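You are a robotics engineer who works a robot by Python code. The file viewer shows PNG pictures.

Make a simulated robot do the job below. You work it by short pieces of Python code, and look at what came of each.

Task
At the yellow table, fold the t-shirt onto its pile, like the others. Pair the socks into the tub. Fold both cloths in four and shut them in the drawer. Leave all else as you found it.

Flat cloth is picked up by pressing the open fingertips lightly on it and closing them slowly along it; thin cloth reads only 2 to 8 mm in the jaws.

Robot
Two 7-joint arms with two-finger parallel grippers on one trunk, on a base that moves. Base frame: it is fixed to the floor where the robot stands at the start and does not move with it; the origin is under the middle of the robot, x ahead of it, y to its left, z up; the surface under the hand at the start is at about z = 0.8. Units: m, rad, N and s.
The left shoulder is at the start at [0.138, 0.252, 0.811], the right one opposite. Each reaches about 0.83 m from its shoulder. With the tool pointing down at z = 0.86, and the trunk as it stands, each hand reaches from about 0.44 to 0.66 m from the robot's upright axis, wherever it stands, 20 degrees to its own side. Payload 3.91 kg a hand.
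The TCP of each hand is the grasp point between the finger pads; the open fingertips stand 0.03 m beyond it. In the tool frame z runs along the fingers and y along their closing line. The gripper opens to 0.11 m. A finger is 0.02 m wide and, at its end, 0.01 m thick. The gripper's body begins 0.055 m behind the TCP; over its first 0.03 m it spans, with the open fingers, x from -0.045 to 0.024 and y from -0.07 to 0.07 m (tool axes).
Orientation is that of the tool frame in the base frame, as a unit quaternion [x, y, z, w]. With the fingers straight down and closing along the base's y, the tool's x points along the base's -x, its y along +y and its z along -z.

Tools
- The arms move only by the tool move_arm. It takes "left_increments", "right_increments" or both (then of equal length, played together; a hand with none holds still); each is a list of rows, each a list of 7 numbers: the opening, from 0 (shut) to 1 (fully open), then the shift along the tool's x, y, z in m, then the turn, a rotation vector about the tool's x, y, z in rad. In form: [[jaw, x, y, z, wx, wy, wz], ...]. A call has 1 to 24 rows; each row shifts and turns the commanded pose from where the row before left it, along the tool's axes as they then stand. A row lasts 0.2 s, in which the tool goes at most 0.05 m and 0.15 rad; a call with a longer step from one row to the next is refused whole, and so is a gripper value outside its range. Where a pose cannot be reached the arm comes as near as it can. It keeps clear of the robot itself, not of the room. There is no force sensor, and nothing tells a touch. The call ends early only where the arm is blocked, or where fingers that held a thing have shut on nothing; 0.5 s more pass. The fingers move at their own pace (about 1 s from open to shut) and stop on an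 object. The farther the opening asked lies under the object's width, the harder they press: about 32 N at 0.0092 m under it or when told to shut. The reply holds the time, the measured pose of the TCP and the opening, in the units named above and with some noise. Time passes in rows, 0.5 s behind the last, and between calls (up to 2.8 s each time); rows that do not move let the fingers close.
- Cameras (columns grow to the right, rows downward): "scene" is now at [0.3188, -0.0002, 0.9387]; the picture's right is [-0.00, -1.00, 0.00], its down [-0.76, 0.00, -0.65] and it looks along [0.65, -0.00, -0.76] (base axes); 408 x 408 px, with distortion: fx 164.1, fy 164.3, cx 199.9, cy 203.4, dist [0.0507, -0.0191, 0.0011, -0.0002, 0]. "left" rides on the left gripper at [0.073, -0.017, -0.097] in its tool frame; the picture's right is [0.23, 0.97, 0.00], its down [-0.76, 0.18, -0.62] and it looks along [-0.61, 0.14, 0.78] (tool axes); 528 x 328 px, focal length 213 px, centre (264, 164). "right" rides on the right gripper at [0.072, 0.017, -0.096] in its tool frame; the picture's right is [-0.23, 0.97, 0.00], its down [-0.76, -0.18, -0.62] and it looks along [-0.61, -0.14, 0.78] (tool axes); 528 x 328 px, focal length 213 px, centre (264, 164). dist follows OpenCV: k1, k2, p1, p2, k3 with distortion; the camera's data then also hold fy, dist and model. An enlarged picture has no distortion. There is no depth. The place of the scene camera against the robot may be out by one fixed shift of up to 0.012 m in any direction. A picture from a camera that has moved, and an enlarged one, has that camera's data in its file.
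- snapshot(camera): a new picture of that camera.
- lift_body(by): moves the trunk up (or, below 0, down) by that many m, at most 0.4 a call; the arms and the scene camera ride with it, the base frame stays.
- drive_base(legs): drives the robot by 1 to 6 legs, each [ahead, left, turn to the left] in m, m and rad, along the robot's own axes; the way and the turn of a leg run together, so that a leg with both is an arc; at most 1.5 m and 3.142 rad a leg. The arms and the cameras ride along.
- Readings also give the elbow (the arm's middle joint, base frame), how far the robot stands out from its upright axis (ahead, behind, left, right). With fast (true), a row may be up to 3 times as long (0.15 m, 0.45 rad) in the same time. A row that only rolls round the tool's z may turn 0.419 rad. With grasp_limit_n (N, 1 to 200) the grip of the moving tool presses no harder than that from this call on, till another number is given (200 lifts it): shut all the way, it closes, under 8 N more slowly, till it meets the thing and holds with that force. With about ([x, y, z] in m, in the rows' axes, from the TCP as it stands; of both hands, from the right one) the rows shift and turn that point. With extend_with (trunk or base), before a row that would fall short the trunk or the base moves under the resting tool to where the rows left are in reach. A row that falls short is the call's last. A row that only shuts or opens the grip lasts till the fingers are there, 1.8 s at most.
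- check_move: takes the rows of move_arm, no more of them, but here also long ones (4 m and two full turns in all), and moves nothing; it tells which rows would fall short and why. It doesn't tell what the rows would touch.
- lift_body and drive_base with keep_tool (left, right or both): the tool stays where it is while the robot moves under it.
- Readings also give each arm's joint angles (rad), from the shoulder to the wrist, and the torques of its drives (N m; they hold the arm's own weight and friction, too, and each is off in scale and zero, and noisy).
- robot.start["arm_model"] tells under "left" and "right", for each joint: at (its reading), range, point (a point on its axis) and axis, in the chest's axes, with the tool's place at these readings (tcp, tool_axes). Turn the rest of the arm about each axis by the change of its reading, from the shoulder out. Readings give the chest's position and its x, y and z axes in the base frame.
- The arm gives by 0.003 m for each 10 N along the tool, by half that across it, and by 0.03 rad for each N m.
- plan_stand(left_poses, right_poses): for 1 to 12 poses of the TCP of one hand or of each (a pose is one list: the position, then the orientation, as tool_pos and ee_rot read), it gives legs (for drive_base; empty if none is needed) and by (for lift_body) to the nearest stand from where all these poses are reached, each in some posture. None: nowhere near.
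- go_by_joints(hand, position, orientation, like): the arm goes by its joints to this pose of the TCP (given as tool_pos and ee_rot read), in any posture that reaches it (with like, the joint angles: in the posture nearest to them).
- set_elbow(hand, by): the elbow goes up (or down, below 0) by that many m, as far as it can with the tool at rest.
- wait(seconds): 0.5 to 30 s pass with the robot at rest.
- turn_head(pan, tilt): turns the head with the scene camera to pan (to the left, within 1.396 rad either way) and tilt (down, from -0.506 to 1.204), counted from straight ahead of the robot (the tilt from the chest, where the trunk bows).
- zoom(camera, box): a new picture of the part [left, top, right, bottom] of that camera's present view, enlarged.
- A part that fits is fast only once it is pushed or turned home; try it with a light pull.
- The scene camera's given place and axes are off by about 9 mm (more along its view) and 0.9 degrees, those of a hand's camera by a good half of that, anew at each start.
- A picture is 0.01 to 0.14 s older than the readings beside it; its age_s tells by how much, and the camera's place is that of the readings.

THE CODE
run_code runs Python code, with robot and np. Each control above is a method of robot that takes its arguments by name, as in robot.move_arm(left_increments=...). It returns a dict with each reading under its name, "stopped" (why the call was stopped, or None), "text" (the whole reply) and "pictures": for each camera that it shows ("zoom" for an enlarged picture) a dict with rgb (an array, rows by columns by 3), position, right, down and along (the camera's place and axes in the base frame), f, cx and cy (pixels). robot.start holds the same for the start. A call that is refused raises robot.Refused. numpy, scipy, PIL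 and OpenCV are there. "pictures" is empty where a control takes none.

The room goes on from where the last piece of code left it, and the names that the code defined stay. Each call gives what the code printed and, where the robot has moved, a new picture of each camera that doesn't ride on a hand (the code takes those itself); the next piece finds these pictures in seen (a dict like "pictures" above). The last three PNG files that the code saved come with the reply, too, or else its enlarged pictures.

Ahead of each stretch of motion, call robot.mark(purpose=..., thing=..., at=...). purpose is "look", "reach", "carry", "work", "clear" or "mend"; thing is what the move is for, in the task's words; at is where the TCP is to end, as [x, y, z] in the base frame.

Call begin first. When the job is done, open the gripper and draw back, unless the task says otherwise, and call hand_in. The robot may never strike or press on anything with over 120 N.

Request:
begin()

```text
The code runs in /workdir/runs/start0.
time: 0.0
left_tool_pos: [0.5307, 0.2742, 0.8979]
left_ee_rot: [0.001, 1.0, -0.001, 0.004]
left_width: 0.1101
left_joint angles: [2.932, 0.829, -1.494, 1.642, 2.014, -2.009, 0.929]
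left_joint torques: [17.69, -3.1, 7.37, -3.41, 0.03, -0.03, 0.04]
left_elbow: [0.3461, 0.4771, 0.944]
right_tool_pos: [0.5478, -0.1899, 0.8936]
right_ee_rot: [0.002, 1.0, -0.002, -0.002]
right_width: 0.1101
right_joint angles: [2.824, 0.607, -1.377, 1.562, 1.977, -2.011, 1.087]
right_joint torques: [10.67, -4.3, 9.64, -3.63, -0.17, -0.39, 0.21]
right_elbow: [0.3961, -0.4181, 0.943]
trunk travel left (down, up): [-0.082, 0.432]
robot x, y, heading: [-0.0017, -0.0031, -0.002]
stands out: [0.6, 0.32, 0.55, 0.49]
chest position: [0.1238, 0.0, 0.8252]
chest axes: [[0.6971, 0.0, -0.717], [0.0, 1.0, 0.0], [0.717, 0.0, 0.6971]]
head pan, tilt: [-0.002, 0.864]
at 0 s; pictures: scene
```

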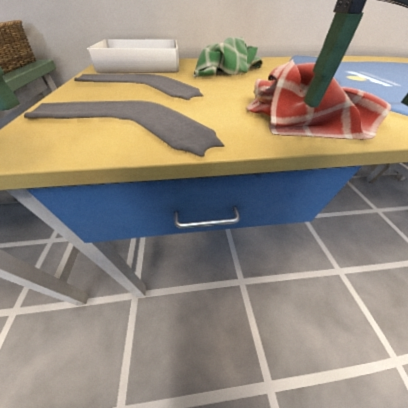

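```python
import numpy as np, cv2, json
from PIL import Image
print({k:(v if k not in('pictures','text') else '...') for k,v in robot.start.items()})
def save(p,name,s=1):
    im=Image.fromarray(p['rgb'])
    if s!=1: im=im.resize((int(im.width*s),int(im.height*s)),Image.LANCZOS)
    im.save(name)
for c in ['left','right','scene']:
    r=robot.snapshot(camera=c)
    p=r['pictures'][c]
    print(c,{k:v for k,v in p.items() if k!='rgb'})
    save(p,c+'.png',2)
print([m for m in dir(robot) if not m.startswith('_')])
```

```text
{'stopped': None, 'text': '...', 'time': 0.0, 'left_tool_pos': [0.5307, 0.2742, 0.8979], 'left_ee_rot': [0.001, 1.0, -0.001, 0.004], 'left_width': 0.1101, 'left_joint angles': [2.932, 0.829, -1.494, 1.642, 2.014, -2.009, 0.929], 'left_joint torques': [17.69, -3.1, 7.37, -3.41, 0.03, -0.03, 0.04], 'left_elbow': [0.3461, 0.4771, 0.944], 'right_tool_pos': [0.5478, -0.1899, 0.8936], 'right_ee_rot': [0.002, 1.0, -0.002, -0.002], 'right_width': 0.1101, 'right_joint angles': [2.824, 0.607, -1.377, 1.562, 1.977, -2.011, 1.087], 'right_joint torques': [10.67, -4.3, 9.64, -3.63, -0.17, -0.39, 0.21], 'right_elbow': [0.3961, -0.4181, 0.943], 'trunk travel left (down, up)': [-0.082, 0.432], 'robot x, y, heading': [-0.0017, -0.0031, -0.002], 'stands out': [0.6, 0.32, 0.55, 0.49], 'chest position': [0.1238, 0.0, 0.8252], 'chest axes': [[0.6971, 0.0, -0.717], [0.0, 1.0, 0.0], [0.717, 0.0, 0.6971]], 'head pan, tilt': [-0.002, 0.864], 'pictures': '...', 'arm_model': {'left': {'at': [2.93163, 0.82833, -1.4933, 1.64305, 2.01359, -2.00835, 0.92834], 'range': [[-1.15192, 2.96706], [-0.40143, 2.56563], [-2.56563, 2.56563], [0.03491, 2.51327], [-2.86234, 2.86234], [-2.00713, 2.00713], [-3.00197, 3.00197]], 'point': [[0.02, 0.182, 0.0], [0.02, 0.252, 0.0], [0.0341, 0.3256,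 0.066], [0.0692, 0.477, 0.2421], [0.0802, 0.4262, 0.3308], [0.0942, 0.2747, 0.4739], [0.1339, 0.2746, 0.4359]], 'axis': [[0.0, -1.0, 0.0], [-0.9781, 0.0, 0.2083], [-0.1409, -0.7368, -0.6613], [0.987, -0.0523, -0.152], [-0.067, 0.7256, -0.6849], [-0.5549, -0.5976, -0.5788], [-0.7227, 0.0016, 0.6912]], 'slides': [False, False, False, False, False, False, False], 'tcp': [0.2315, 0.2743, 0.3426], 'tool_axes': [[-0.6912, 0.0019, -0.7227], [0.0025, 1.0, 0.0003], [0.7227, -0.0016, -0.6912]]}, 'right': {'at': [2.82464, 0.6079, -1.37724, 1.56294, 1.97693, -2.01044, 1.08682], 'range': [[-1.15192, 2.96706], [-0.40143, 2.56563], [-2.56563, 2.56563], [0.03491, 2.51327], [-2.86234, 2.86234], [-2.00713, 2.00713], [-3.00197, 3.00197]], 'point': [[0.02, -0.182, 0.0], [0.02, -0.252, 0.0], [0.0455, -0.309, 0.0779], [0.1049, -0.4179, 0.2773], [0.112, -0.3565, 0.3594], [0.1107, -0.1892, 0.4845], [0.15, -0.1894, 0.446]], 'axis': [[0.0, -1.0, 0.0], [0.9502, 0.0, -0.3117], [0.2558, -0.5712, 0.7799], [-0.9667, -0.1579, 0.2015], [-0.006, 0.801, 0.5987], [0.617, -0.4682, 0.6326], [0.7147, -0.0032, -0.6995]], 'slides': [False, False, False, False, False, False, False], 'tcp': [0.2465, -0.1898, 0.3516], 'tool_axes': [[-0.6995, 0.0033, -0.7147], [0.0046, 1.0, 0.0001], [0.7147, -0.0032, -0.6995]]}}}
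left {'position': array([0.4574, 0.2582, 0.9944]), 'right': array([-0.2261,  0.9741, -0.0032]), 'down': array([0.7563, 0.1776, 0.6295]), 'along': array([ 0.6139,  0.1399, -0.7769]), 'f': 212.9, 'cx': 264.0, 'cy': 164.0, 'age_s': 0.094}
right {'position': array([ 0.4757, -0.1726,  0.9899]), 'right': array([ 0.2296,  0.9733, -0.0034]), 'down': array([ 0.763 , -0.1778,  0.6216]), 'along': array([ 0.6043, -0.1452, -0.7834]), 'f': 212.9, 'cx': 264.0, 'cy': 164.0, 'age_s': 0.092}
scene {'position': array([ 3.188e-01, -2.000e-04,  9.387e-01]), 'right': array([-0.0024, -1.    ,  0.    ]), 'down': array([-0.7602,  0.0018, -0.6496]), 'along': array([ 0.6496, -0.0015, -0.7602]), 'f': 164.1, 'cx': 199.9, 'cy': 203.4, 'fy': 164.3, 'dist': array([ 0.0507, -0.0191,  0.0011, -0.0002,  0.    ]), 'model': 'radial', 'age_s': 0.115}
['Refused', 'start']
at 0 s; pictures: left.png, right.png, scene.png
```

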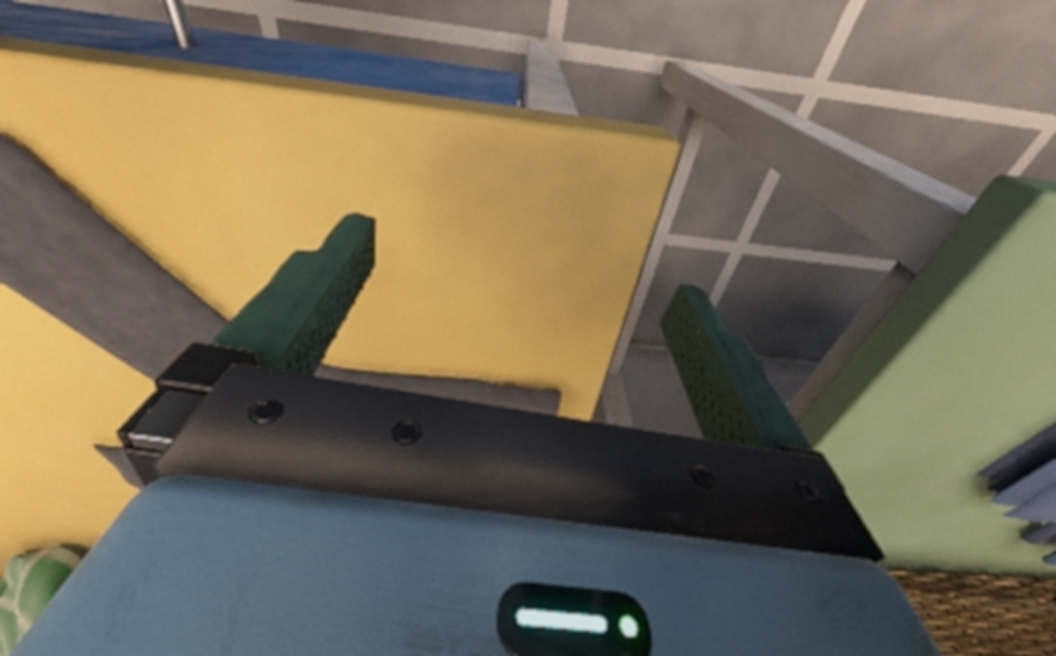

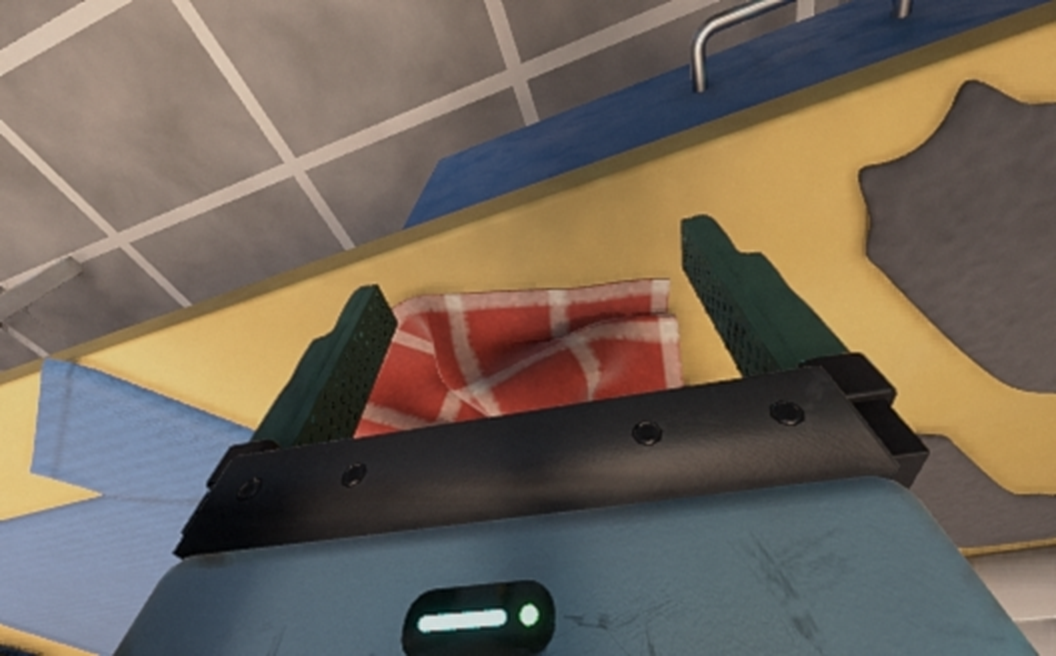

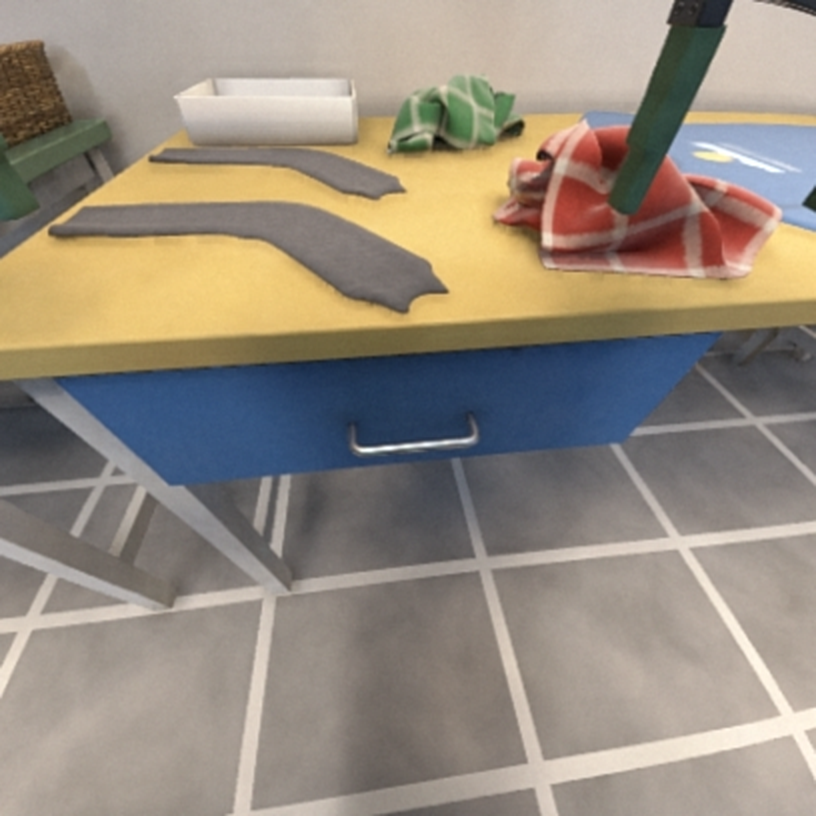

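```python
from scipy.spatial.transform import Rotation as R
import pickle
def show(r):
    print('\n'.join(l for l in r['text'].split('\n') if 'torque' not in l))
start_scene=robot.start['pictures']['scene']
robot.mark(purpose="look", thing="the yellow table", at=[0.53,0.27,1.2])
r=robot.lift_body(by=0.32)
show(r)
p=robot.snapshot(camera='scene')['pictures']['scene']
print({k:v for k,v in p.items() if k!='rgb'})
save(p,'scene.png',2.5)
```

```text
time: 4.6
left_tool_pos: [0.5312, 0.2744, 1.2168]
left_ee_rot: [0.001, 1.0, 0.0, 0.003]
left_width: 0.1101
left_joint angles: [2.51, 0.681, -1.491, 1.34, 1.864, -2.011, 0.738]
left_elbow: [0.3091, 0.4379, 1.2669]
right_tool_pos: [0.5479, -0.19, 1.2125]
right_ee_rot: [0.002, 1.0, -0.002, -0.004]
right_width: 0.1101
right_joint angles: [2.45, 0.473, -1.421, 1.237, 1.834, -2.009, 0.855]
right_elbow: [0.345, -0.3769, 1.2672]
trunk travel left (down, up): [-0.402, 0.112]
robot x, y, heading: [-0.0017, -0.0031, -0.002]
stands out: [0.6, 0.29, 0.51, 0.45]
chest position: [0.0454, 0.0001, 1.1472]
chest axes: [[0.8938, 0.0, -0.4485], [0.0, 1.0, 0.0], [0.4485, 0.0, 0.8938]]
head pan, tilt: [-0.002, 0.864]
{'position': array([ 2.0710e-01, -3.0000e-04,  1.2893e+00]), 'right': array([-0.0024, -1.    ,  0.    ]), 'down': array([-0.7603,  0.0018, -0.6496]), 'along': array([ 0.6496, -0.0015, -0.7603]), 'f': 164.1, 'cx': 199.9, 'cy': 203.4, 'fy': 164.3, 'dist': array([ 0.0507, -0.0191,  0.0011, -0.0002,  0.    ]), 'model': 'radial', 'age_s': 0.089}
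at 5 s; pictures: scene, scene.png
```

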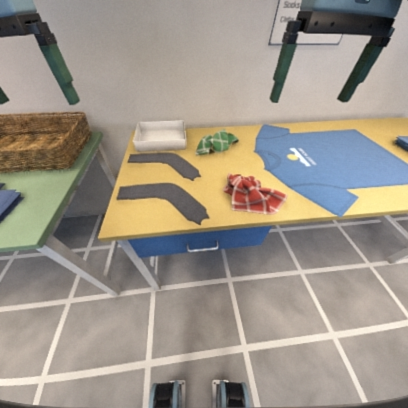

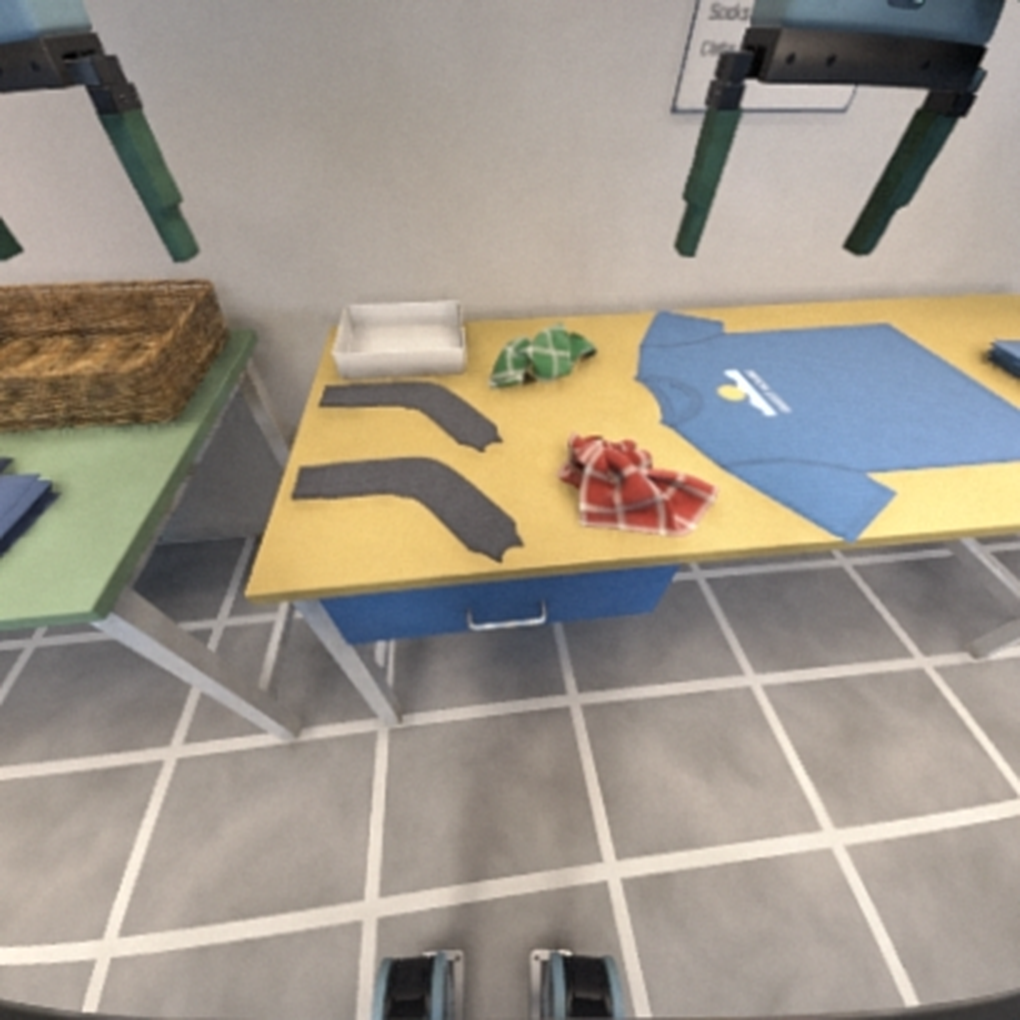

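```python
P0=p
def zoom(box,cam='scene',name=None):
    z=robot.zoom(camera=cam,box=list(map(int,box)))['pictures']['zoom']
    if name: Image.fromarray(z['rgb']).save(name)
    return z
Z0a=zoom([110,110,220,235],name='z0a.png'); Z0b=zoom([185,120,300,235],name='z0b.png')
print(Z0a['rgb'].shape,{k:v for k,v in Z0a.items() if k!='rgb'})
robot.mark(purpose="look", thing="the t-shirt's pile and the sign", at=[0.548,-0.19,1.21])
r=robot.turn_head(pan=-0.7,tilt=0.45)
show(r)
P1=robot.snapshot(camera='scene')['pictures']['scene']
save(P1,'scene.png',2.5)
```

```text
(408, 408, 3) {'position': array([ 2.0710e-01, -3.0000e-04,  1.2893e+00]), 'right': array([-0.0024, -1.    ,  0.    ]), 'down': array([-0.7603,  0.0018, -0.6496]), 'along': array([ 0.6496, -0.0015, -0.7603]), 'f': 541.9, 'cx': 317.1, 'cy': 304.1, 'age_s': 0.089}
time: 6.0
left_tool_pos: [0.5309, 0.2744, 1.2177]
left_ee_rot: [0.001, 1.0, 0.0, 0.003]
left_width: 0.1101
left_joint angles: [2.512, 0.681, -1.491, 1.34, 1.864, -2.011, 0.738]
left_elbow: [0.3091, 0.4379, 1.2669]
right_tool_pos: [0.5477, -0.19, 1.2134]
right_ee_rot: [0.002, 1.0, -0.002, -0.003]
right_width: 0.1101
right_joint angles: [2.452, 0.473, -1.421, 1.236, 1.834, -2.011, 0.855]
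right_elbow: [0.345, -0.3769, 1.2672]
trunk travel left (down, up): [-0.402, 0.112]
robot x, y, heading: [-0.0017, -0.0031, -0.002]
stands out: [0.6, 0.29, 0.51, 0.45]
chest position: [0.0454, 0.0001, 1.1472]
chest axes: [[0.8938, 0.0, -0.4484], [0.0, 1.0, 0.0], [0.4484, 0.0, 0.8938]]
head pan, tilt: [-0.698, 0.45]
at 6 s; pictures: scene, z0a.png, z0b.png, scene.png
```

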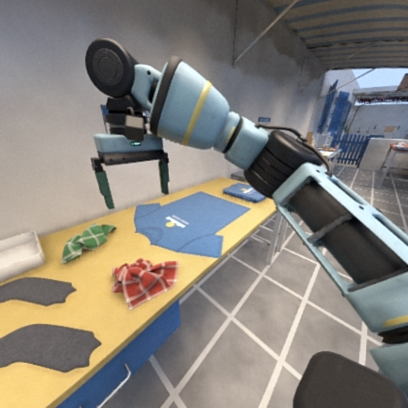

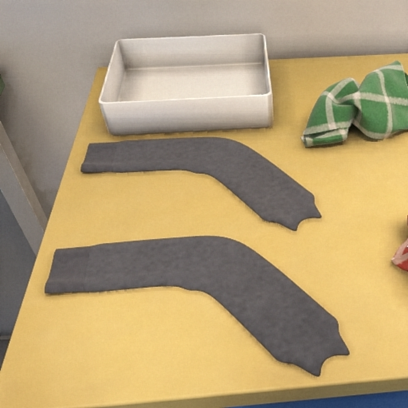

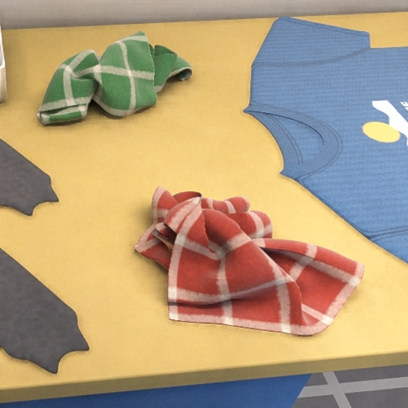

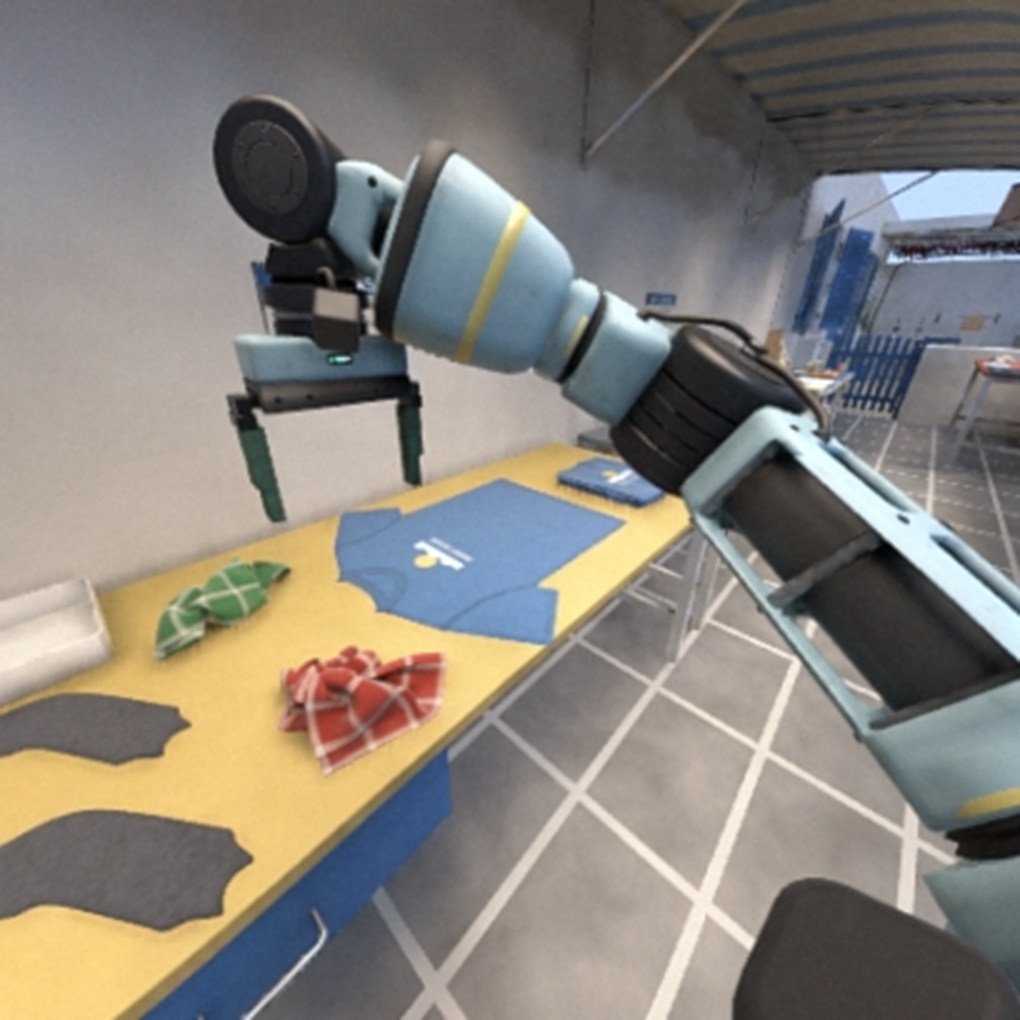

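```python
TZ=0.80
def K_of(p): return np.array([[p['f'],0,p['cx']],[0,p.get('fy',p['f']),p['cy']],[0,0,1.]])
def Rc(p): return np.array([p['right'],p['down'],p['along']])
def ray(p,uv):
    uv=np.array(uv,float).reshape(-1,1,2)
    d=p.get('dist',None)
    n=cv2.undistortPointsIter(uv,K_of(p),None if d is None else np.array(d,float),None,None,(cv2.TERM_CRITERIA_COUNT,50,0)).reshape(-1,2)
    return np.c_[n,np.ones(len(n))]@Rc(p)
def unp(p,uv,z=None):
    z=TZ if z is None else z
    d=ray(p,uv); t=(z-p['position'][2])/d[:,2]
    o=p['position']+d*t[:,None]
    return o[0] if np.ndim(uv)==1 else o
def proj(p,X):
    X=np.array(X,float); s=X.shape[:-1]
    c=(X.reshape(-1,3)-p['position'])@Rc(p).T
    zz=np.where(c[:,2]>1e-3,c[:,2],np.nan)
    x=c[:,0]/zz;y=c[:,1]/zz
    if p.get('dist',None) is not None:
        k1,k2,p1,p2,k3=p['dist']; r2=x*x+y*y
        r2=np.where(r2<3.3,r2,np.nan)
        f=1+k1*r2+k2*r2**2+k3*r2**3
        x,y=x*f+2*p1*x*y+p2*(r2+2*x*x), y*f+p1*(r2+2*y*y)+2*p2*x*y
    return np.stack([x*p['f']+p['cx'],y*p.get('fy',p['f'])+p['cy']],-1).reshape(s+(2,))
def tri(pairs):
    A=np.zeros((3,3));b=np.zeros(3)
    for p,uv in pairs:
        d=ray(p,uv)[0];d/=np.linalg.norm(d);M=np.eye(3)-np.outer(d,d);A+=M;b+=M@p['position']
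    X=np.linalg.solve(A,b)
    return X,[np.round(proj(p,X)-np.array(uv),1) for p,uv in pairs]
def topdown(ps,xr,yr,res=0.001,z=None,grid=0.05,name=None,T=None):
    z=TZ if z is None else z
    xs=np.arange(xr[1],xr[0],-res); ys=np.arange(yr[1],yr[0],-res)
    X,Y=np.meshgrid(xs,ys,indexing='ij'); W=np.stack([X,Y,np.full_like(X,z)],-1)
    if T is not None: W=T(W)
    out=np.zeros(X.shape+(3,),np.uint8)
    if isinstance(ps,dict): ps=[ps]
    for p in ps:
        uv=np.nan_to_num(proj(p,W),nan=-99).astype(np.float32)
        h,w=p['rgb'].shape[:2]
        m=(uv[...,0]>=1)&(uv[...,0]<=w-2)&(uv[...,1]>=1)&(uv[...,1]<=h-2)
        im=cv2.remap(np.ascontiguousarray(p['rgb']),uv[...,0],uv[...,1],cv2.INTER_CUBIC)
        out[m]=im[m]
    raw=out.copy()
    if grid:
        ov=out.copy()
        for g in np.arange(np.ceil(xr[0]/grid)*grid,xr[1],grid):
            i=int(round((xr[1]-g)/res)); cv2.line(ov,(0,i),(out.shape[1],i),(0,0,0),1)
        for g in np.arange(np.ceil(yr[0]/grid)*grid,yr[1],grid):
            j=int(round((yr[1]-g)/res)); cv2.line(ov,(j,0),(j,out.shape[0]),(0,0,0),1)
        out=cv2.addWeighted(out,0.78,ov,0.22,0)
        for g in np.arange(np.ceil(xr[0]/grid)*grid,xr[1],grid):
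            i=int(round((xr[1]-g)/res)); cv2.putText(out,'%.2f'%g,(0,i-2),0,0.4,(255,0,255),1,cv2.LINE_AA)
        for g in np.arange(np.ceil(yr[0]/grid)*grid,yr[1],grid):
            j=int(round((yr[1]-g)/res)); cv2.putText(out,'%.2f'%g,(j-16,12),0,0.35,(255,0,255),1,cv2.LINE_AA)
    if name: Image.fromarray(out).save(name)
    return raw
Z1a=zoom([120,170,270,270],name='z1a.png'); Z1b=zoom([210,165,280,215],name='z1b.png')
topdown([P0,Z1a,Z0a,Z0b],(0.3,1.3),(-1.9,0.6),res=0.002,grid=0.1,name='top.png')
# table height from two views: tub corner / sock points
print(tri([(start_scene,(408/2,311/2)),(Z0a,(317,376))]))
print(tri([(start_scene,(447/2,291/2)),(Z0a,(349,354))]))
print(tri([(start_scene,(543/2,266/2)),(Z0b,(169,320))]))
print(tri([(start_scene,(50/2,235/2)),(Z0a,(45,293))]))
```

```text
(array([ 0.51942064, -0.00365849,  0.80718538]), [array([-2. , -0.1]), array([2.6, 0.2])])
(array([ 0.54942403, -0.03630452,  0.80464614]), [array([-0.3, -0. ]), array([0.4, 0.1])])
(array([ 0.58808256, -0.12108029,  0.80355861]), [array([0.5, 0.2]), array([-0.7, -0.3])])
(array([0.64302122, 0.32442537, 0.80302641]), [array([-1.2,  0.7]), array([ 1.5, -1.3])])
at 6 s; pictures: z1a.png, z1b.png, top.png
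```

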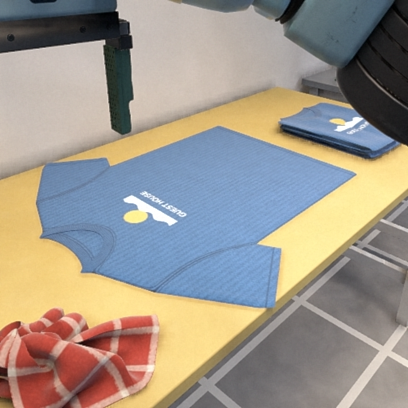

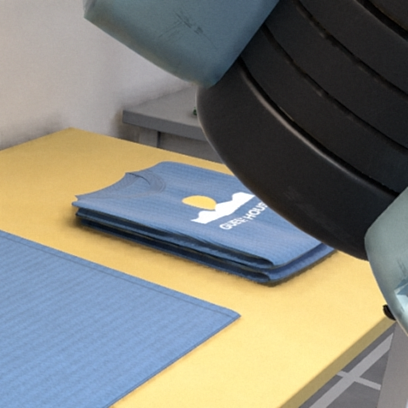

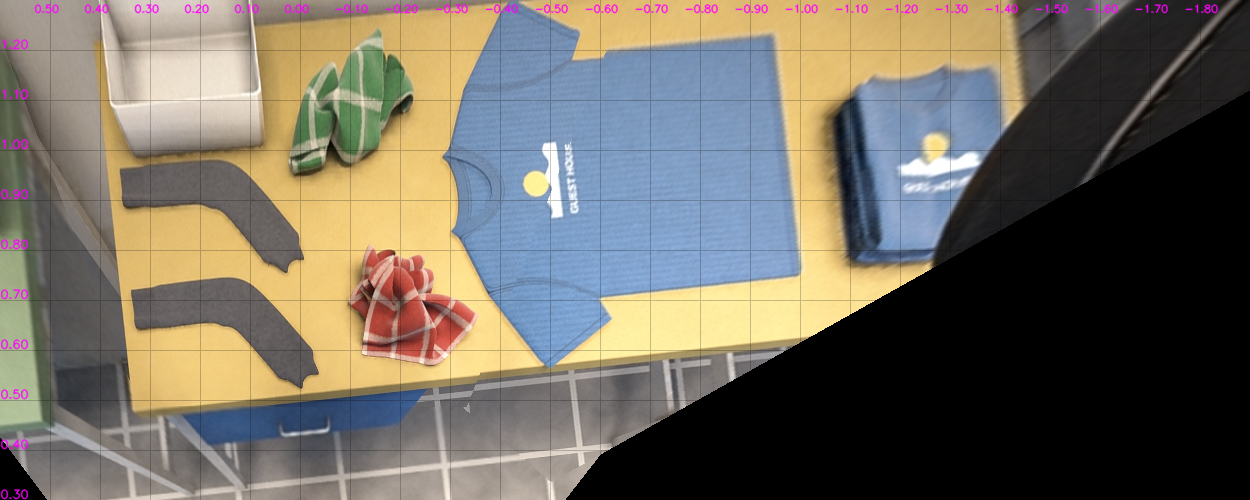

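```python
e=unp(P0,[(247/2.5,597/2.5),(1015/2.5,524/2.5)]); print(e)
e2=unp(P1,[(145/2.5,1010/2.5),(690/2.5,515/2.5)]); print(e2)
print(unp(Z0a,[(97,68),(405,54),(2,402),(405,378)]))
print(unp(Z1b,[(70,128),(392,318),(240,316)]))
def state(r):
    global S
    S=r
    return r
robot.mark(purpose="reach", thing="the t-shirt", at=[0.64,-0.87,1.21])
r=state(robot.drive_base(legs=[[0.08,-0.76,0.104]])); show(r)
r=state(robot.turn_head(pan=0,tilt=0.55))
P2=robot.snapshot(camera='scene')['pictures']['scene']
save(P2,'scene.png',2.5)
```

```text
[[ 0.47453403  0.32890335  0.8       ]
 [ 0.5945979  -0.76129559  0.8       ]]
[[ 0.49632514  0.068102    0.8       ]
 [ 0.66133959 -1.17157667  0.8       ]]
[[ 1.21366395  0.41375394  0.8       ]
 [ 1.26976927 -0.17513044  0.8       ]
 [ 0.49345747  0.32322007  0.8       ]
 [ 0.52154268 -0.09451952  0.8       ]]
[[ 1.39830921 -1.39894906  0.8       ]
 [ 0.62953496 -1.12644374  0.8       ]
 [ 0.7472898  -0.9941228   0.8       ]]
time: 13.4
left_tool_pos: [0.6174, -0.4227, 1.2183]
left_ee_rot: [-0.048, 0.999, 0.0, 0.004]
left_width: 0.1101
left_joint angles: [2.512, 0.681, -1.489, 1.34, 1.864, -2.011, 0.738]
left_elbow: [0.38, -0.2809, 1.2681]
right_tool_pos: [0.6802, -0.8827, 1.2133]
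right_ee_rot: [-0.047, 0.999, -0.002, -0.003]
right_width: 0.1101
right_joint angles: [2.45, 0.471, -1.421, 1.234, 1.833, -2.011, 0.853]
right_elbow: [0.4969, -1.0891, 1.2671]
trunk travel left (down, up): [-0.402, 0.113]
robot x, y, heading: [0.1176, -0.751, 0.102]
stands out: [0.6, 0.29, 0.51, 0.45]
chest position: [0.1615, -0.7437, 1.1471]
chest axes: [[0.8895, 0.0883, -0.4483], [-0.0986, 0.9951, 0.0002], [0.4462, 0.044, 0.8939]]
head pan, tilt: [-0.698, 0.45]
at 15 s; pictures: scene, scene.png
```

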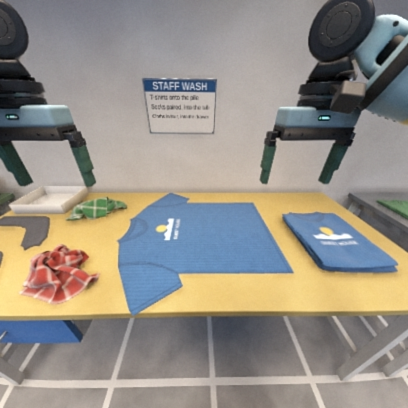

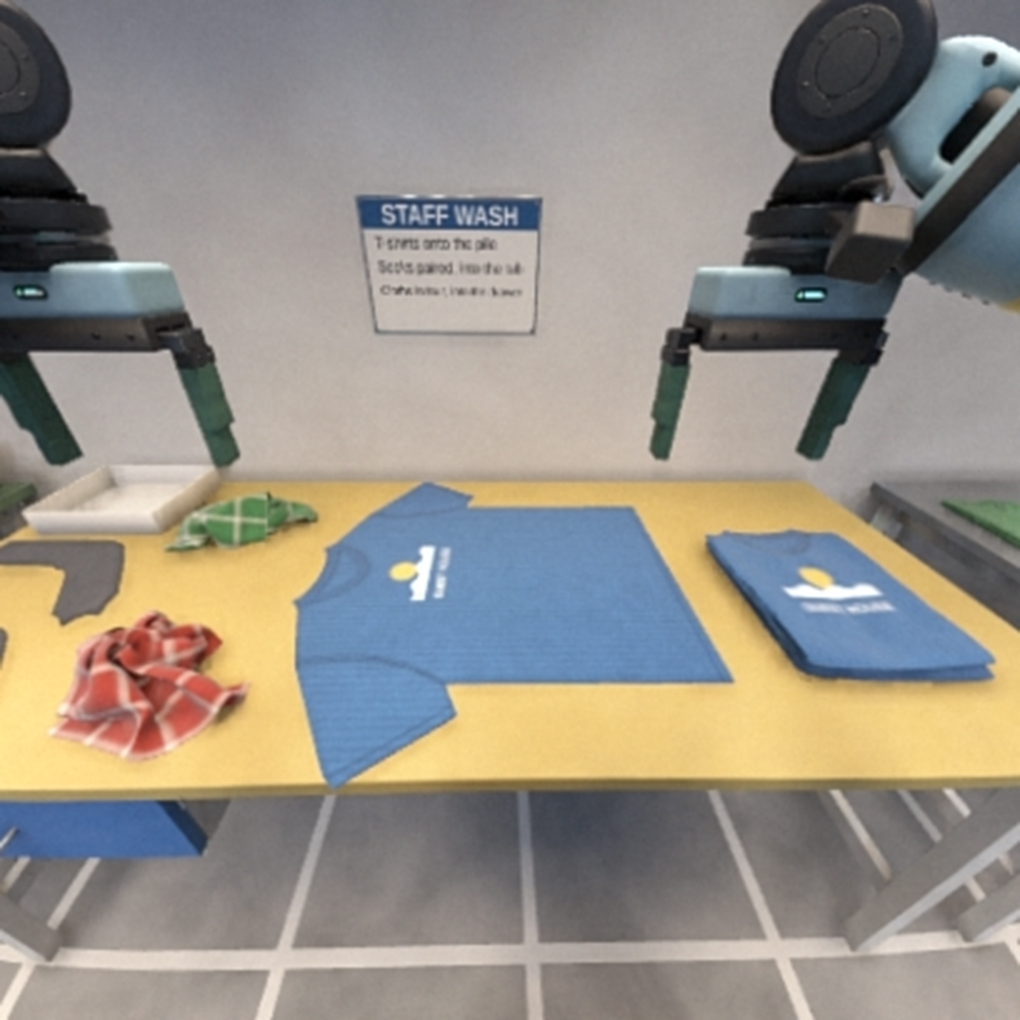

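```python
Z2s=zoom([135,70,225,140],name='z2s.png')
Z2p=zoom([275,185,405,290],name='z2p.png')
Z2p2=zoom([300,230,370,285],name='z2p2.png')
Z2p3=zoom([275,200,345,255],name='z2p3.png')
Z2p4=zoom([340,235,407,290],name='z2p4.png')
Z2a=zoom([105,185,215,325]); Z2b=zoom([195,185,305,325])
def cat(ims,name,s=1.0):
    ims=[i['rgb'] if isinstance(i,dict) else i for i in ims]
    h=max(i.shape[0] for i in ims)
    im=np.concatenate([np.pad(i,((0,h-i.shape[0]),(0,4),(0,0))) for i in ims],1)
    Image.fromarray(im).resize((int(im.shape[1]*s),int(im.shape[0]*s)),Image.LANCZOS).save(name)
cat([Z2s,Z2p],'c1.png',1.8); cat([Z2p2,Z2p3,Z2p4],'c2.png',1.5); cat([Z2a,Z2b],'c3.png',2)
```

```text
at 15 s; pictures: c1.png, c2.png, c3.png
```

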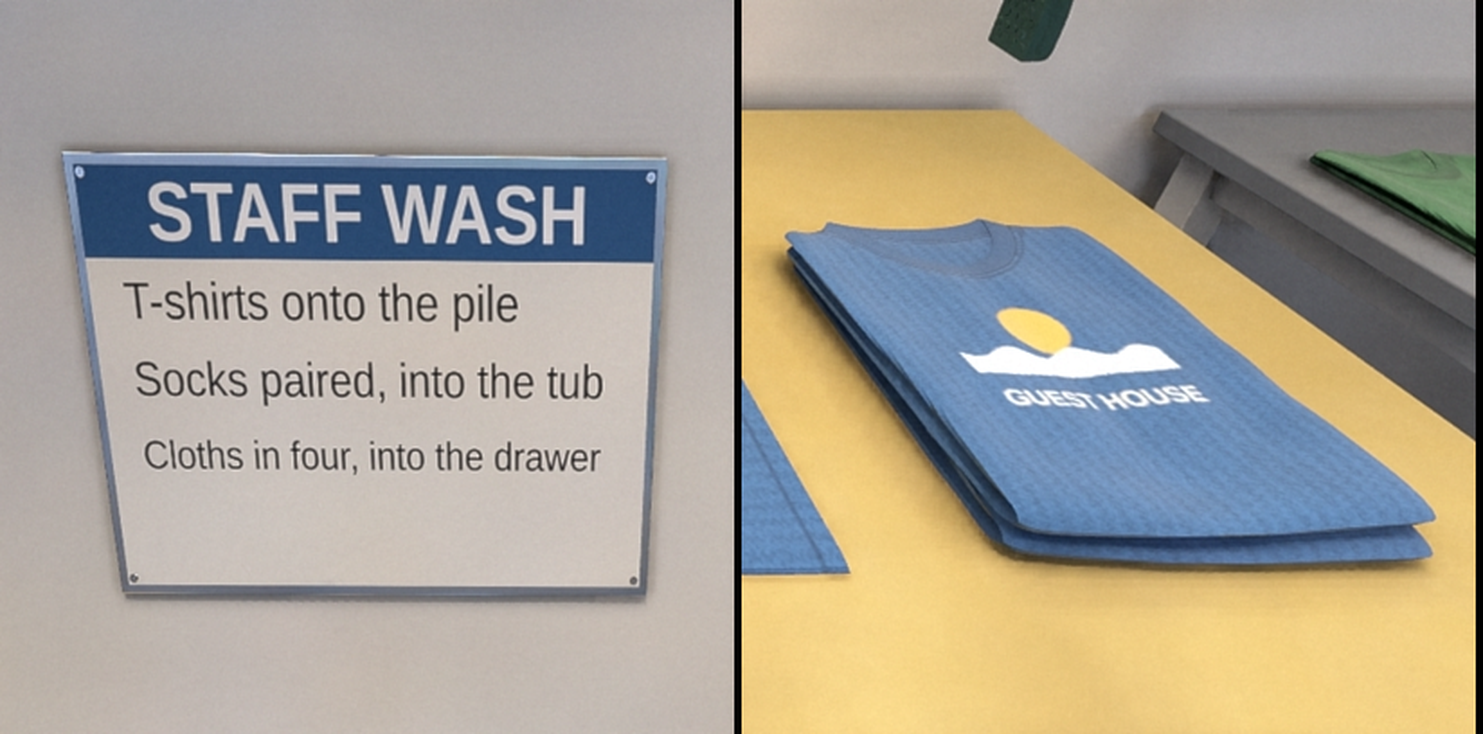

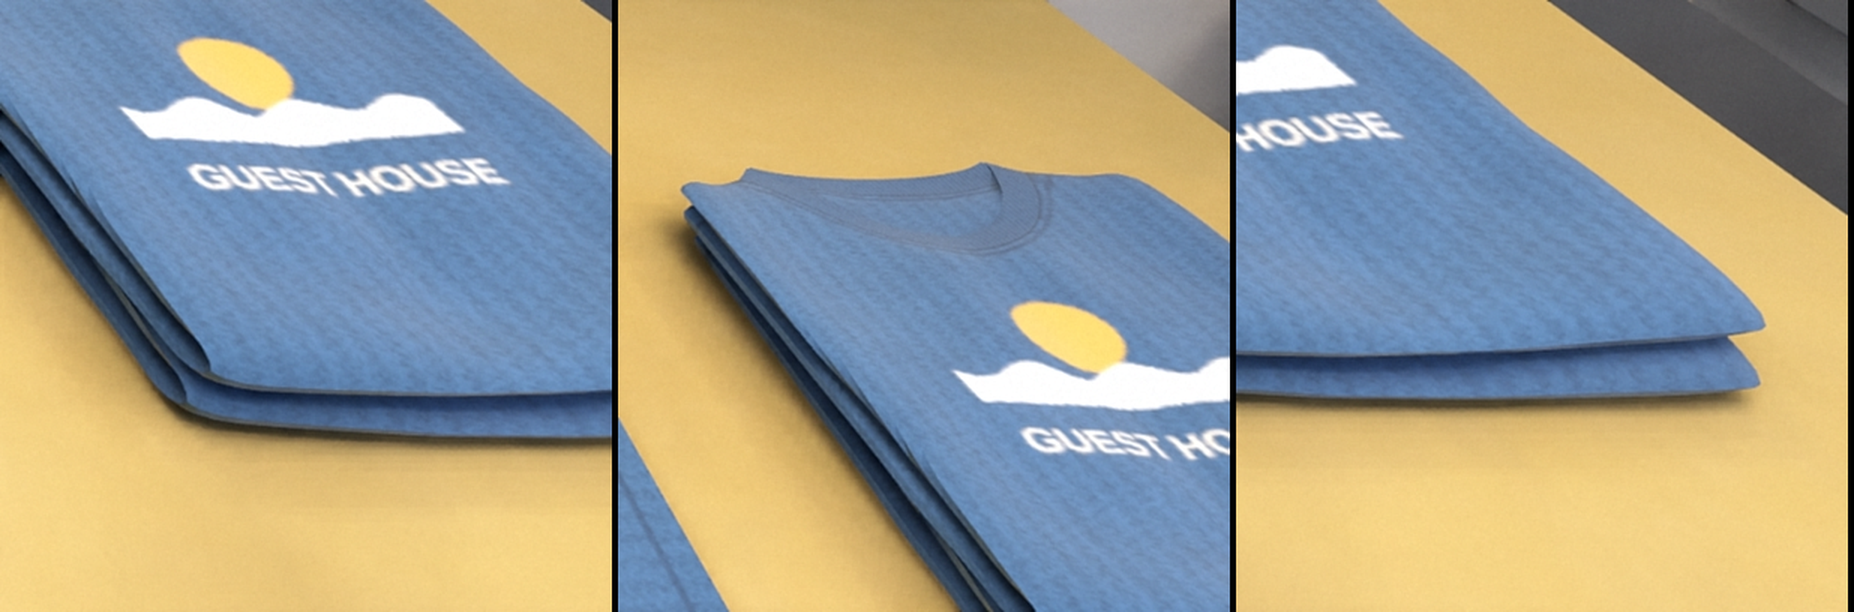

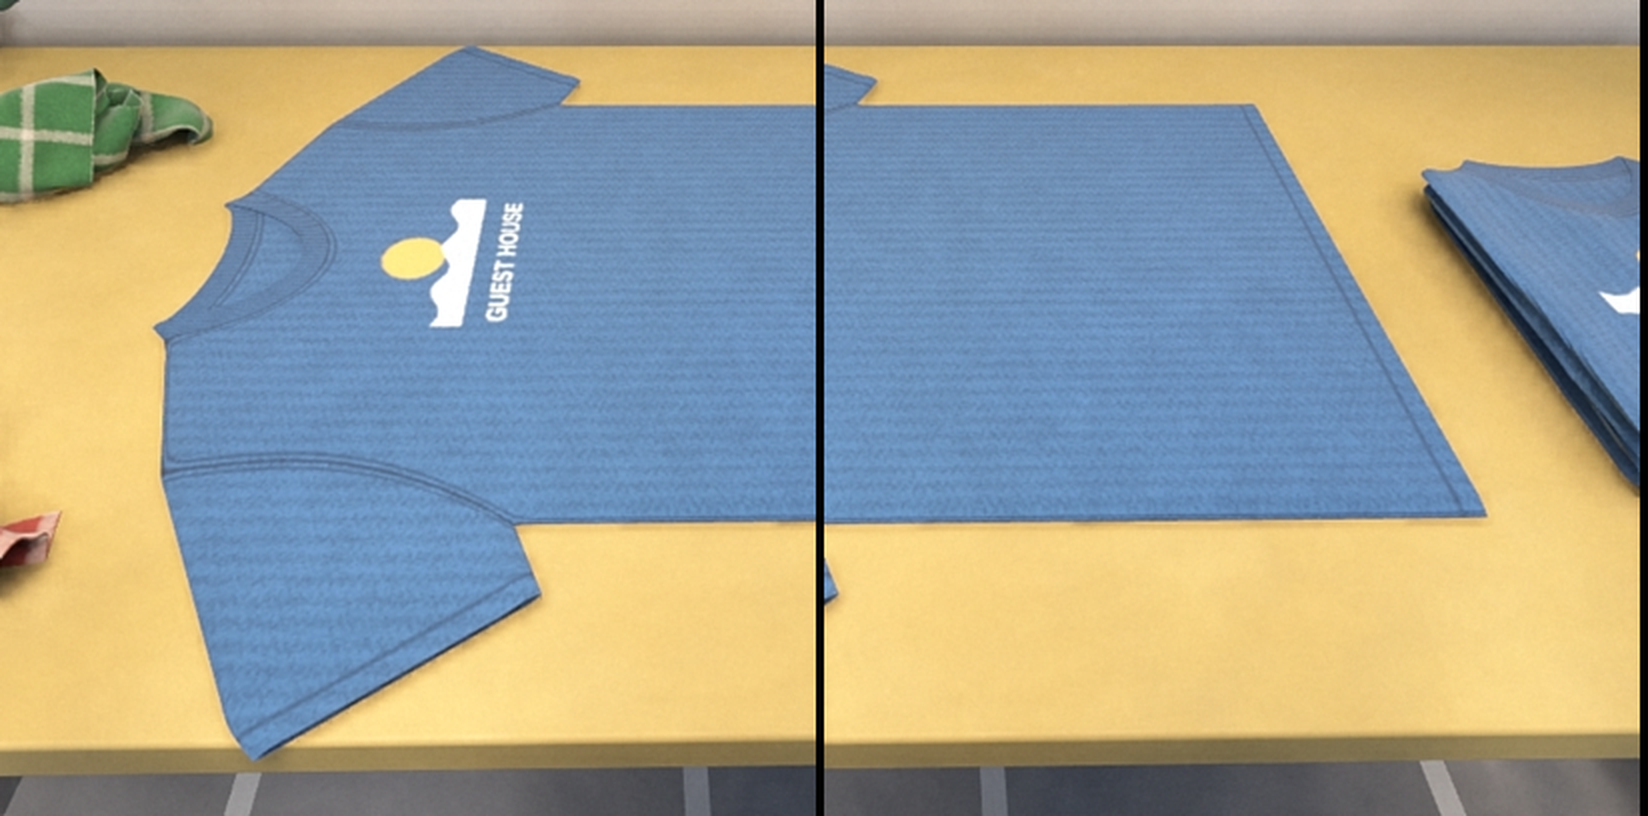

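```python
ef=unp(Z2b,[(0,744/2),(407,735/2)]); eb=unp(Z2b,[(40,45/2),(407,45/2)]); print(ef,eb)
ef2=unp(Z2a,[(0,747/2),(407,744/2)]); print(ef2)
ee=np.r_[ef2,ef]; d=ee[0]-ee[-1]; print('heading',np.arctan2(-d[0],d[1]))
TH=0.108
Uv=np.array([np.cos(TH),np.sin(TH),0]); Vv=np.array([-np.sin(TH),np.cos(TH),0])
O=np.array([0.477,0.329,0])
RT=np.array([Uv,Vv,[0,0,1]]).T
def W(t): return np.array(t,float)@RT.T+O
def Tb(w): return (np.array(w,float)-O)@RT
np.set_printoptions(precision=4,suppress=True,linewidth=160)
print(Tb(ee),Tb(eb),Tb(e))
def top(ps,ur,vr,res=0.001,z=None,grid=0.05,name='top.png'): return topdown(ps,ur,vr,res,z,grid,name,T=W)
top([P2,Z2p,Z2a,Z2b],(-0.05,0.8),(-1.85,-0.45),res=0.001)
print('robot',Tb([0.1176,-0.751,0]))
pts={'n_slv_top':(228,718),'n_slv_tip':(254,759),'n_slv_low':(541,595),'n_pit':(516,524),'n_sh':(163,475),'n_col':(154,327),'f_col':(226,205),'f_sh':(335,122),'f_tip':(472,45),'f_low':(580,81),'f_pit':(561,105)}
for k,v in pts.items(): print(k,Tb(unp(Z2a,np.array(v)/2,0.803)))
for k,v in {'n_hem':(1487-824,517),'f_hem':(1254-824,105)}.items(): print(k,Tb(unp(Z2b,np.array(v)/2,0.803)))
# pile corners from two stands
print(tri([(Z1b,(73,204)),(Z2p,((787-741.6)/1.8,235/1.8))]))
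print(tri([(Z1b,(274,265)),(Z2p,((1020-741.6)/1.8,527/1.8))]))
print(tri([(Z1b,(240,316)),(Z2p,((849-741.6)/1.8,573/1.8))]))
for v in [(787,235),(828,223),(979,219),(1080,228),(1435,519),(1020,527)]: print(Tb(unp(Z2p,((v[0]-741.6)/1.8,v[1]/1.8),0.83)))
```

```text
[[ 0.5815318  -0.64481166  0.8       ]
 [ 0.62560996 -1.0485702   0.8       ]] [[ 1.32241544 -0.58909249  0.8       ]
 [ 1.40492165 -1.42439445  0.8       ]]
[[ 0.55456142 -0.38578773  0.8       ]
 [ 0.59552873 -0.7865181   0.8       ]]
heading 0.1067895576295316
[[ 0.0001 -0.719   0.8   ]
 [-0.0024 -1.1218  0.8   ]
 [-0.001  -0.9794  0.8   ]
 [-0.0007 -1.3856  0.8   ]] [[ 0.7415 -1.0039  0.8   ]
 [ 0.7335 -1.8432  0.8   ]] [[-0.0025  0.0002  0.8   ]
 [-0.0006 -1.0966  0.8   ]]
robot [-0.4737 -1.035   0.    ]
n_slv_top [ 0.0111 -0.8282  0.803 ]
n_slv_tip [-0.008  -0.8475  0.803 ]
n_slv_low [ 0.0751 -0.9807  0.803 ]
n_pit [ 0.1203 -0.9622  0.803 ]
n_sh [ 0.1574 -0.7362  0.803 ]
n_col [ 0.2889 -0.6761  0.803 ]
f_col [ 0.4388 -0.6769  0.803 ]
f_sh [ 0.5743 -0.7373  0.803 ]
f_tip [ 0.7373 -0.8508  0.803 ]
f_low [ 0.6539 -0.9772  0.803 ]
f_pit [ 0.6048 -0.9599  0.803 ]
n_hem [ 0.1212 -1.3687  0.803 ]
f_hem [ 0.6009 -1.3645  0.803 ]
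(array([ 1.1055, -1.092 ,  0.8098]), [array([0.3, 0.4]), array([-0. , -0.4])])
(array([ 0.7947, -1.1414,  0.8034]), [array([1.6, 1.6]), array([-0.9, -2.5])])
(array([ 0.7691, -1.034 ,  0.776 ]), [array([1.2, 1.2]), array([-0.5, -1.9])])
[ 0.4421 -1.4624  0.83  ]
[ 0.4604 -1.5075  0.83  ]
[ 0.4654 -1.6475  0.83  ]
[ 0.4504 -1.7292  0.83  ]
[ 0.1366 -1.7308  0.83  ]
[ 0.1332 -1.4713  0.83  ]
at 15 s; pictures: top.png
```

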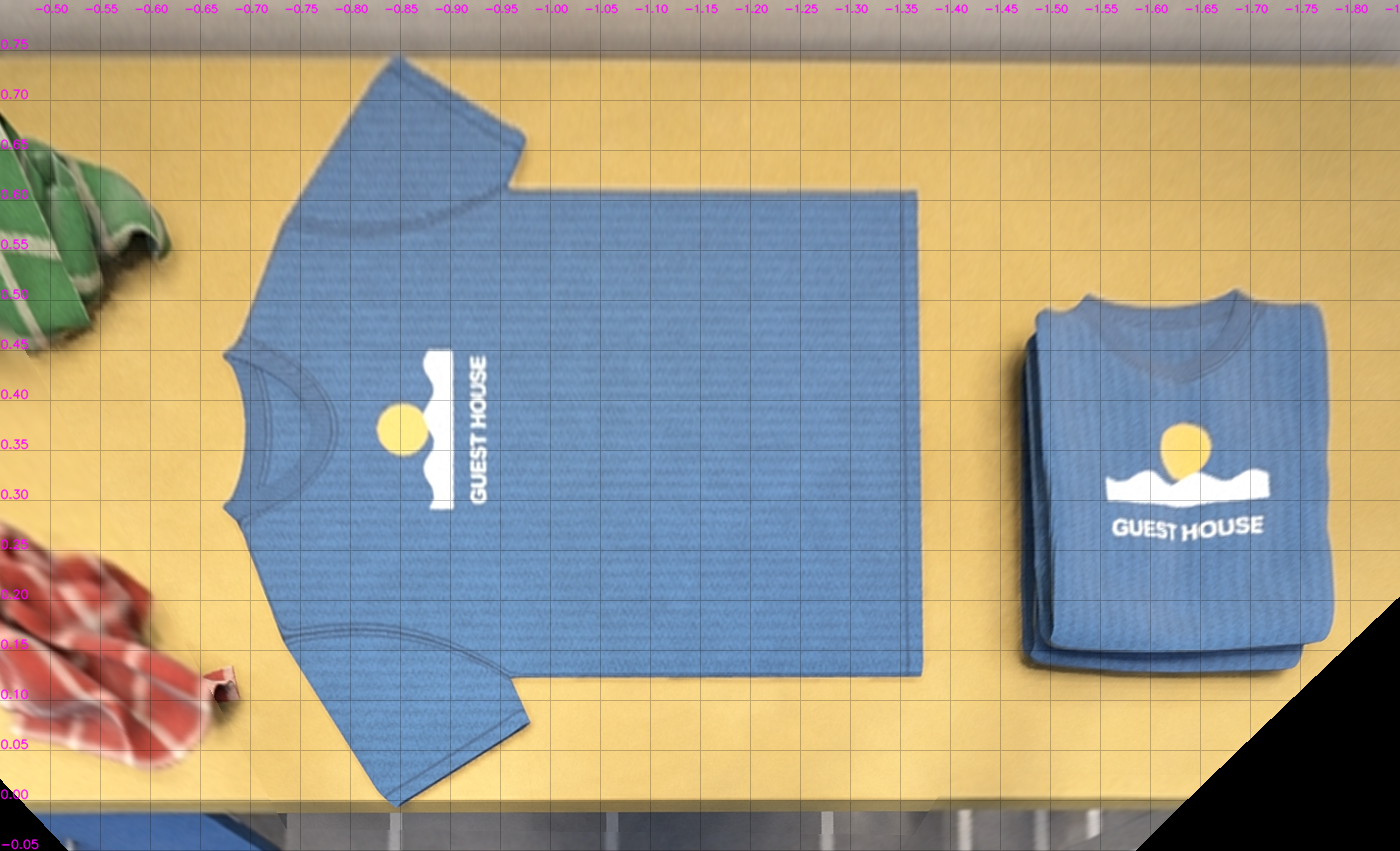

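```python
print(S.keys())
def pose(h,s=None):
    s=s or S
    return np.array(s[h+'_tool_pos'],float),R.from_quat(s[h+'_ee_rot'])
def tipcorners(h,s=None):
    s=s or S
    p,r=pose(h,s); w=s[h+'_width']/2
    return np.array([[p+r.apply([x,sg*y,0.03]) for x,y in [(-.01,w),(.01,w),(.01,w+.01),(-.01,w+.01)]] for sg in (1,-1)])
def overlay(z,pts,s=2,col=(255,0,0)):
    im=cv2.resize(z['rgb'],None,fx=s,fy=s,interpolation=cv2.INTER_CUBIC)
    for q in proj(z,np.array(pts).reshape(-1,3)):
        if np.all(np.isfinite(q)): cv2.circle(im,(int(round(q[0]*s)),int(round(q[1]*s))),2,col,-1)
    return im
ZL=zoom([10,130,110,200]); ZR=zoom([245,130,345,200])
cat([overlay(ZL,tipcorners('left')),overlay(ZR,tipcorners('right'))],'c1.png')
HL2=robot.snapshot(camera='left')['pictures']['left']; HR2=robot.snapshot(camera='right')['pictures']['right']
cat([overlay(HL2,tipcorners('left'),1.8),overlay(HR2,tipcorners('right'),1.8)],'c2.png')
cat([zoom([120,270,190,320]),zoom([255,240,305,285]),zoom([110,215,160,260])],'c3.png',1.5)
```

```text
dict_keys(['stopped', 'text', 'time', 'left_tool_pos', 'left_ee_rot', 'left_width', 'left_joint angles', 'left_joint torques', 'left_elbow', 'right_tool_pos', 'right_ee_rot', 'right_width', 'right_joint angles', 'right_joint torques', 'right_elbow', 'trunk travel left (down, up)', 'robot x, y, heading', 'stands out', 'chest position', 'chest axes', 'head pan, tilt', 'pictures'])
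at 15 s; pictures: c1.png, c2.png, c3.png
```

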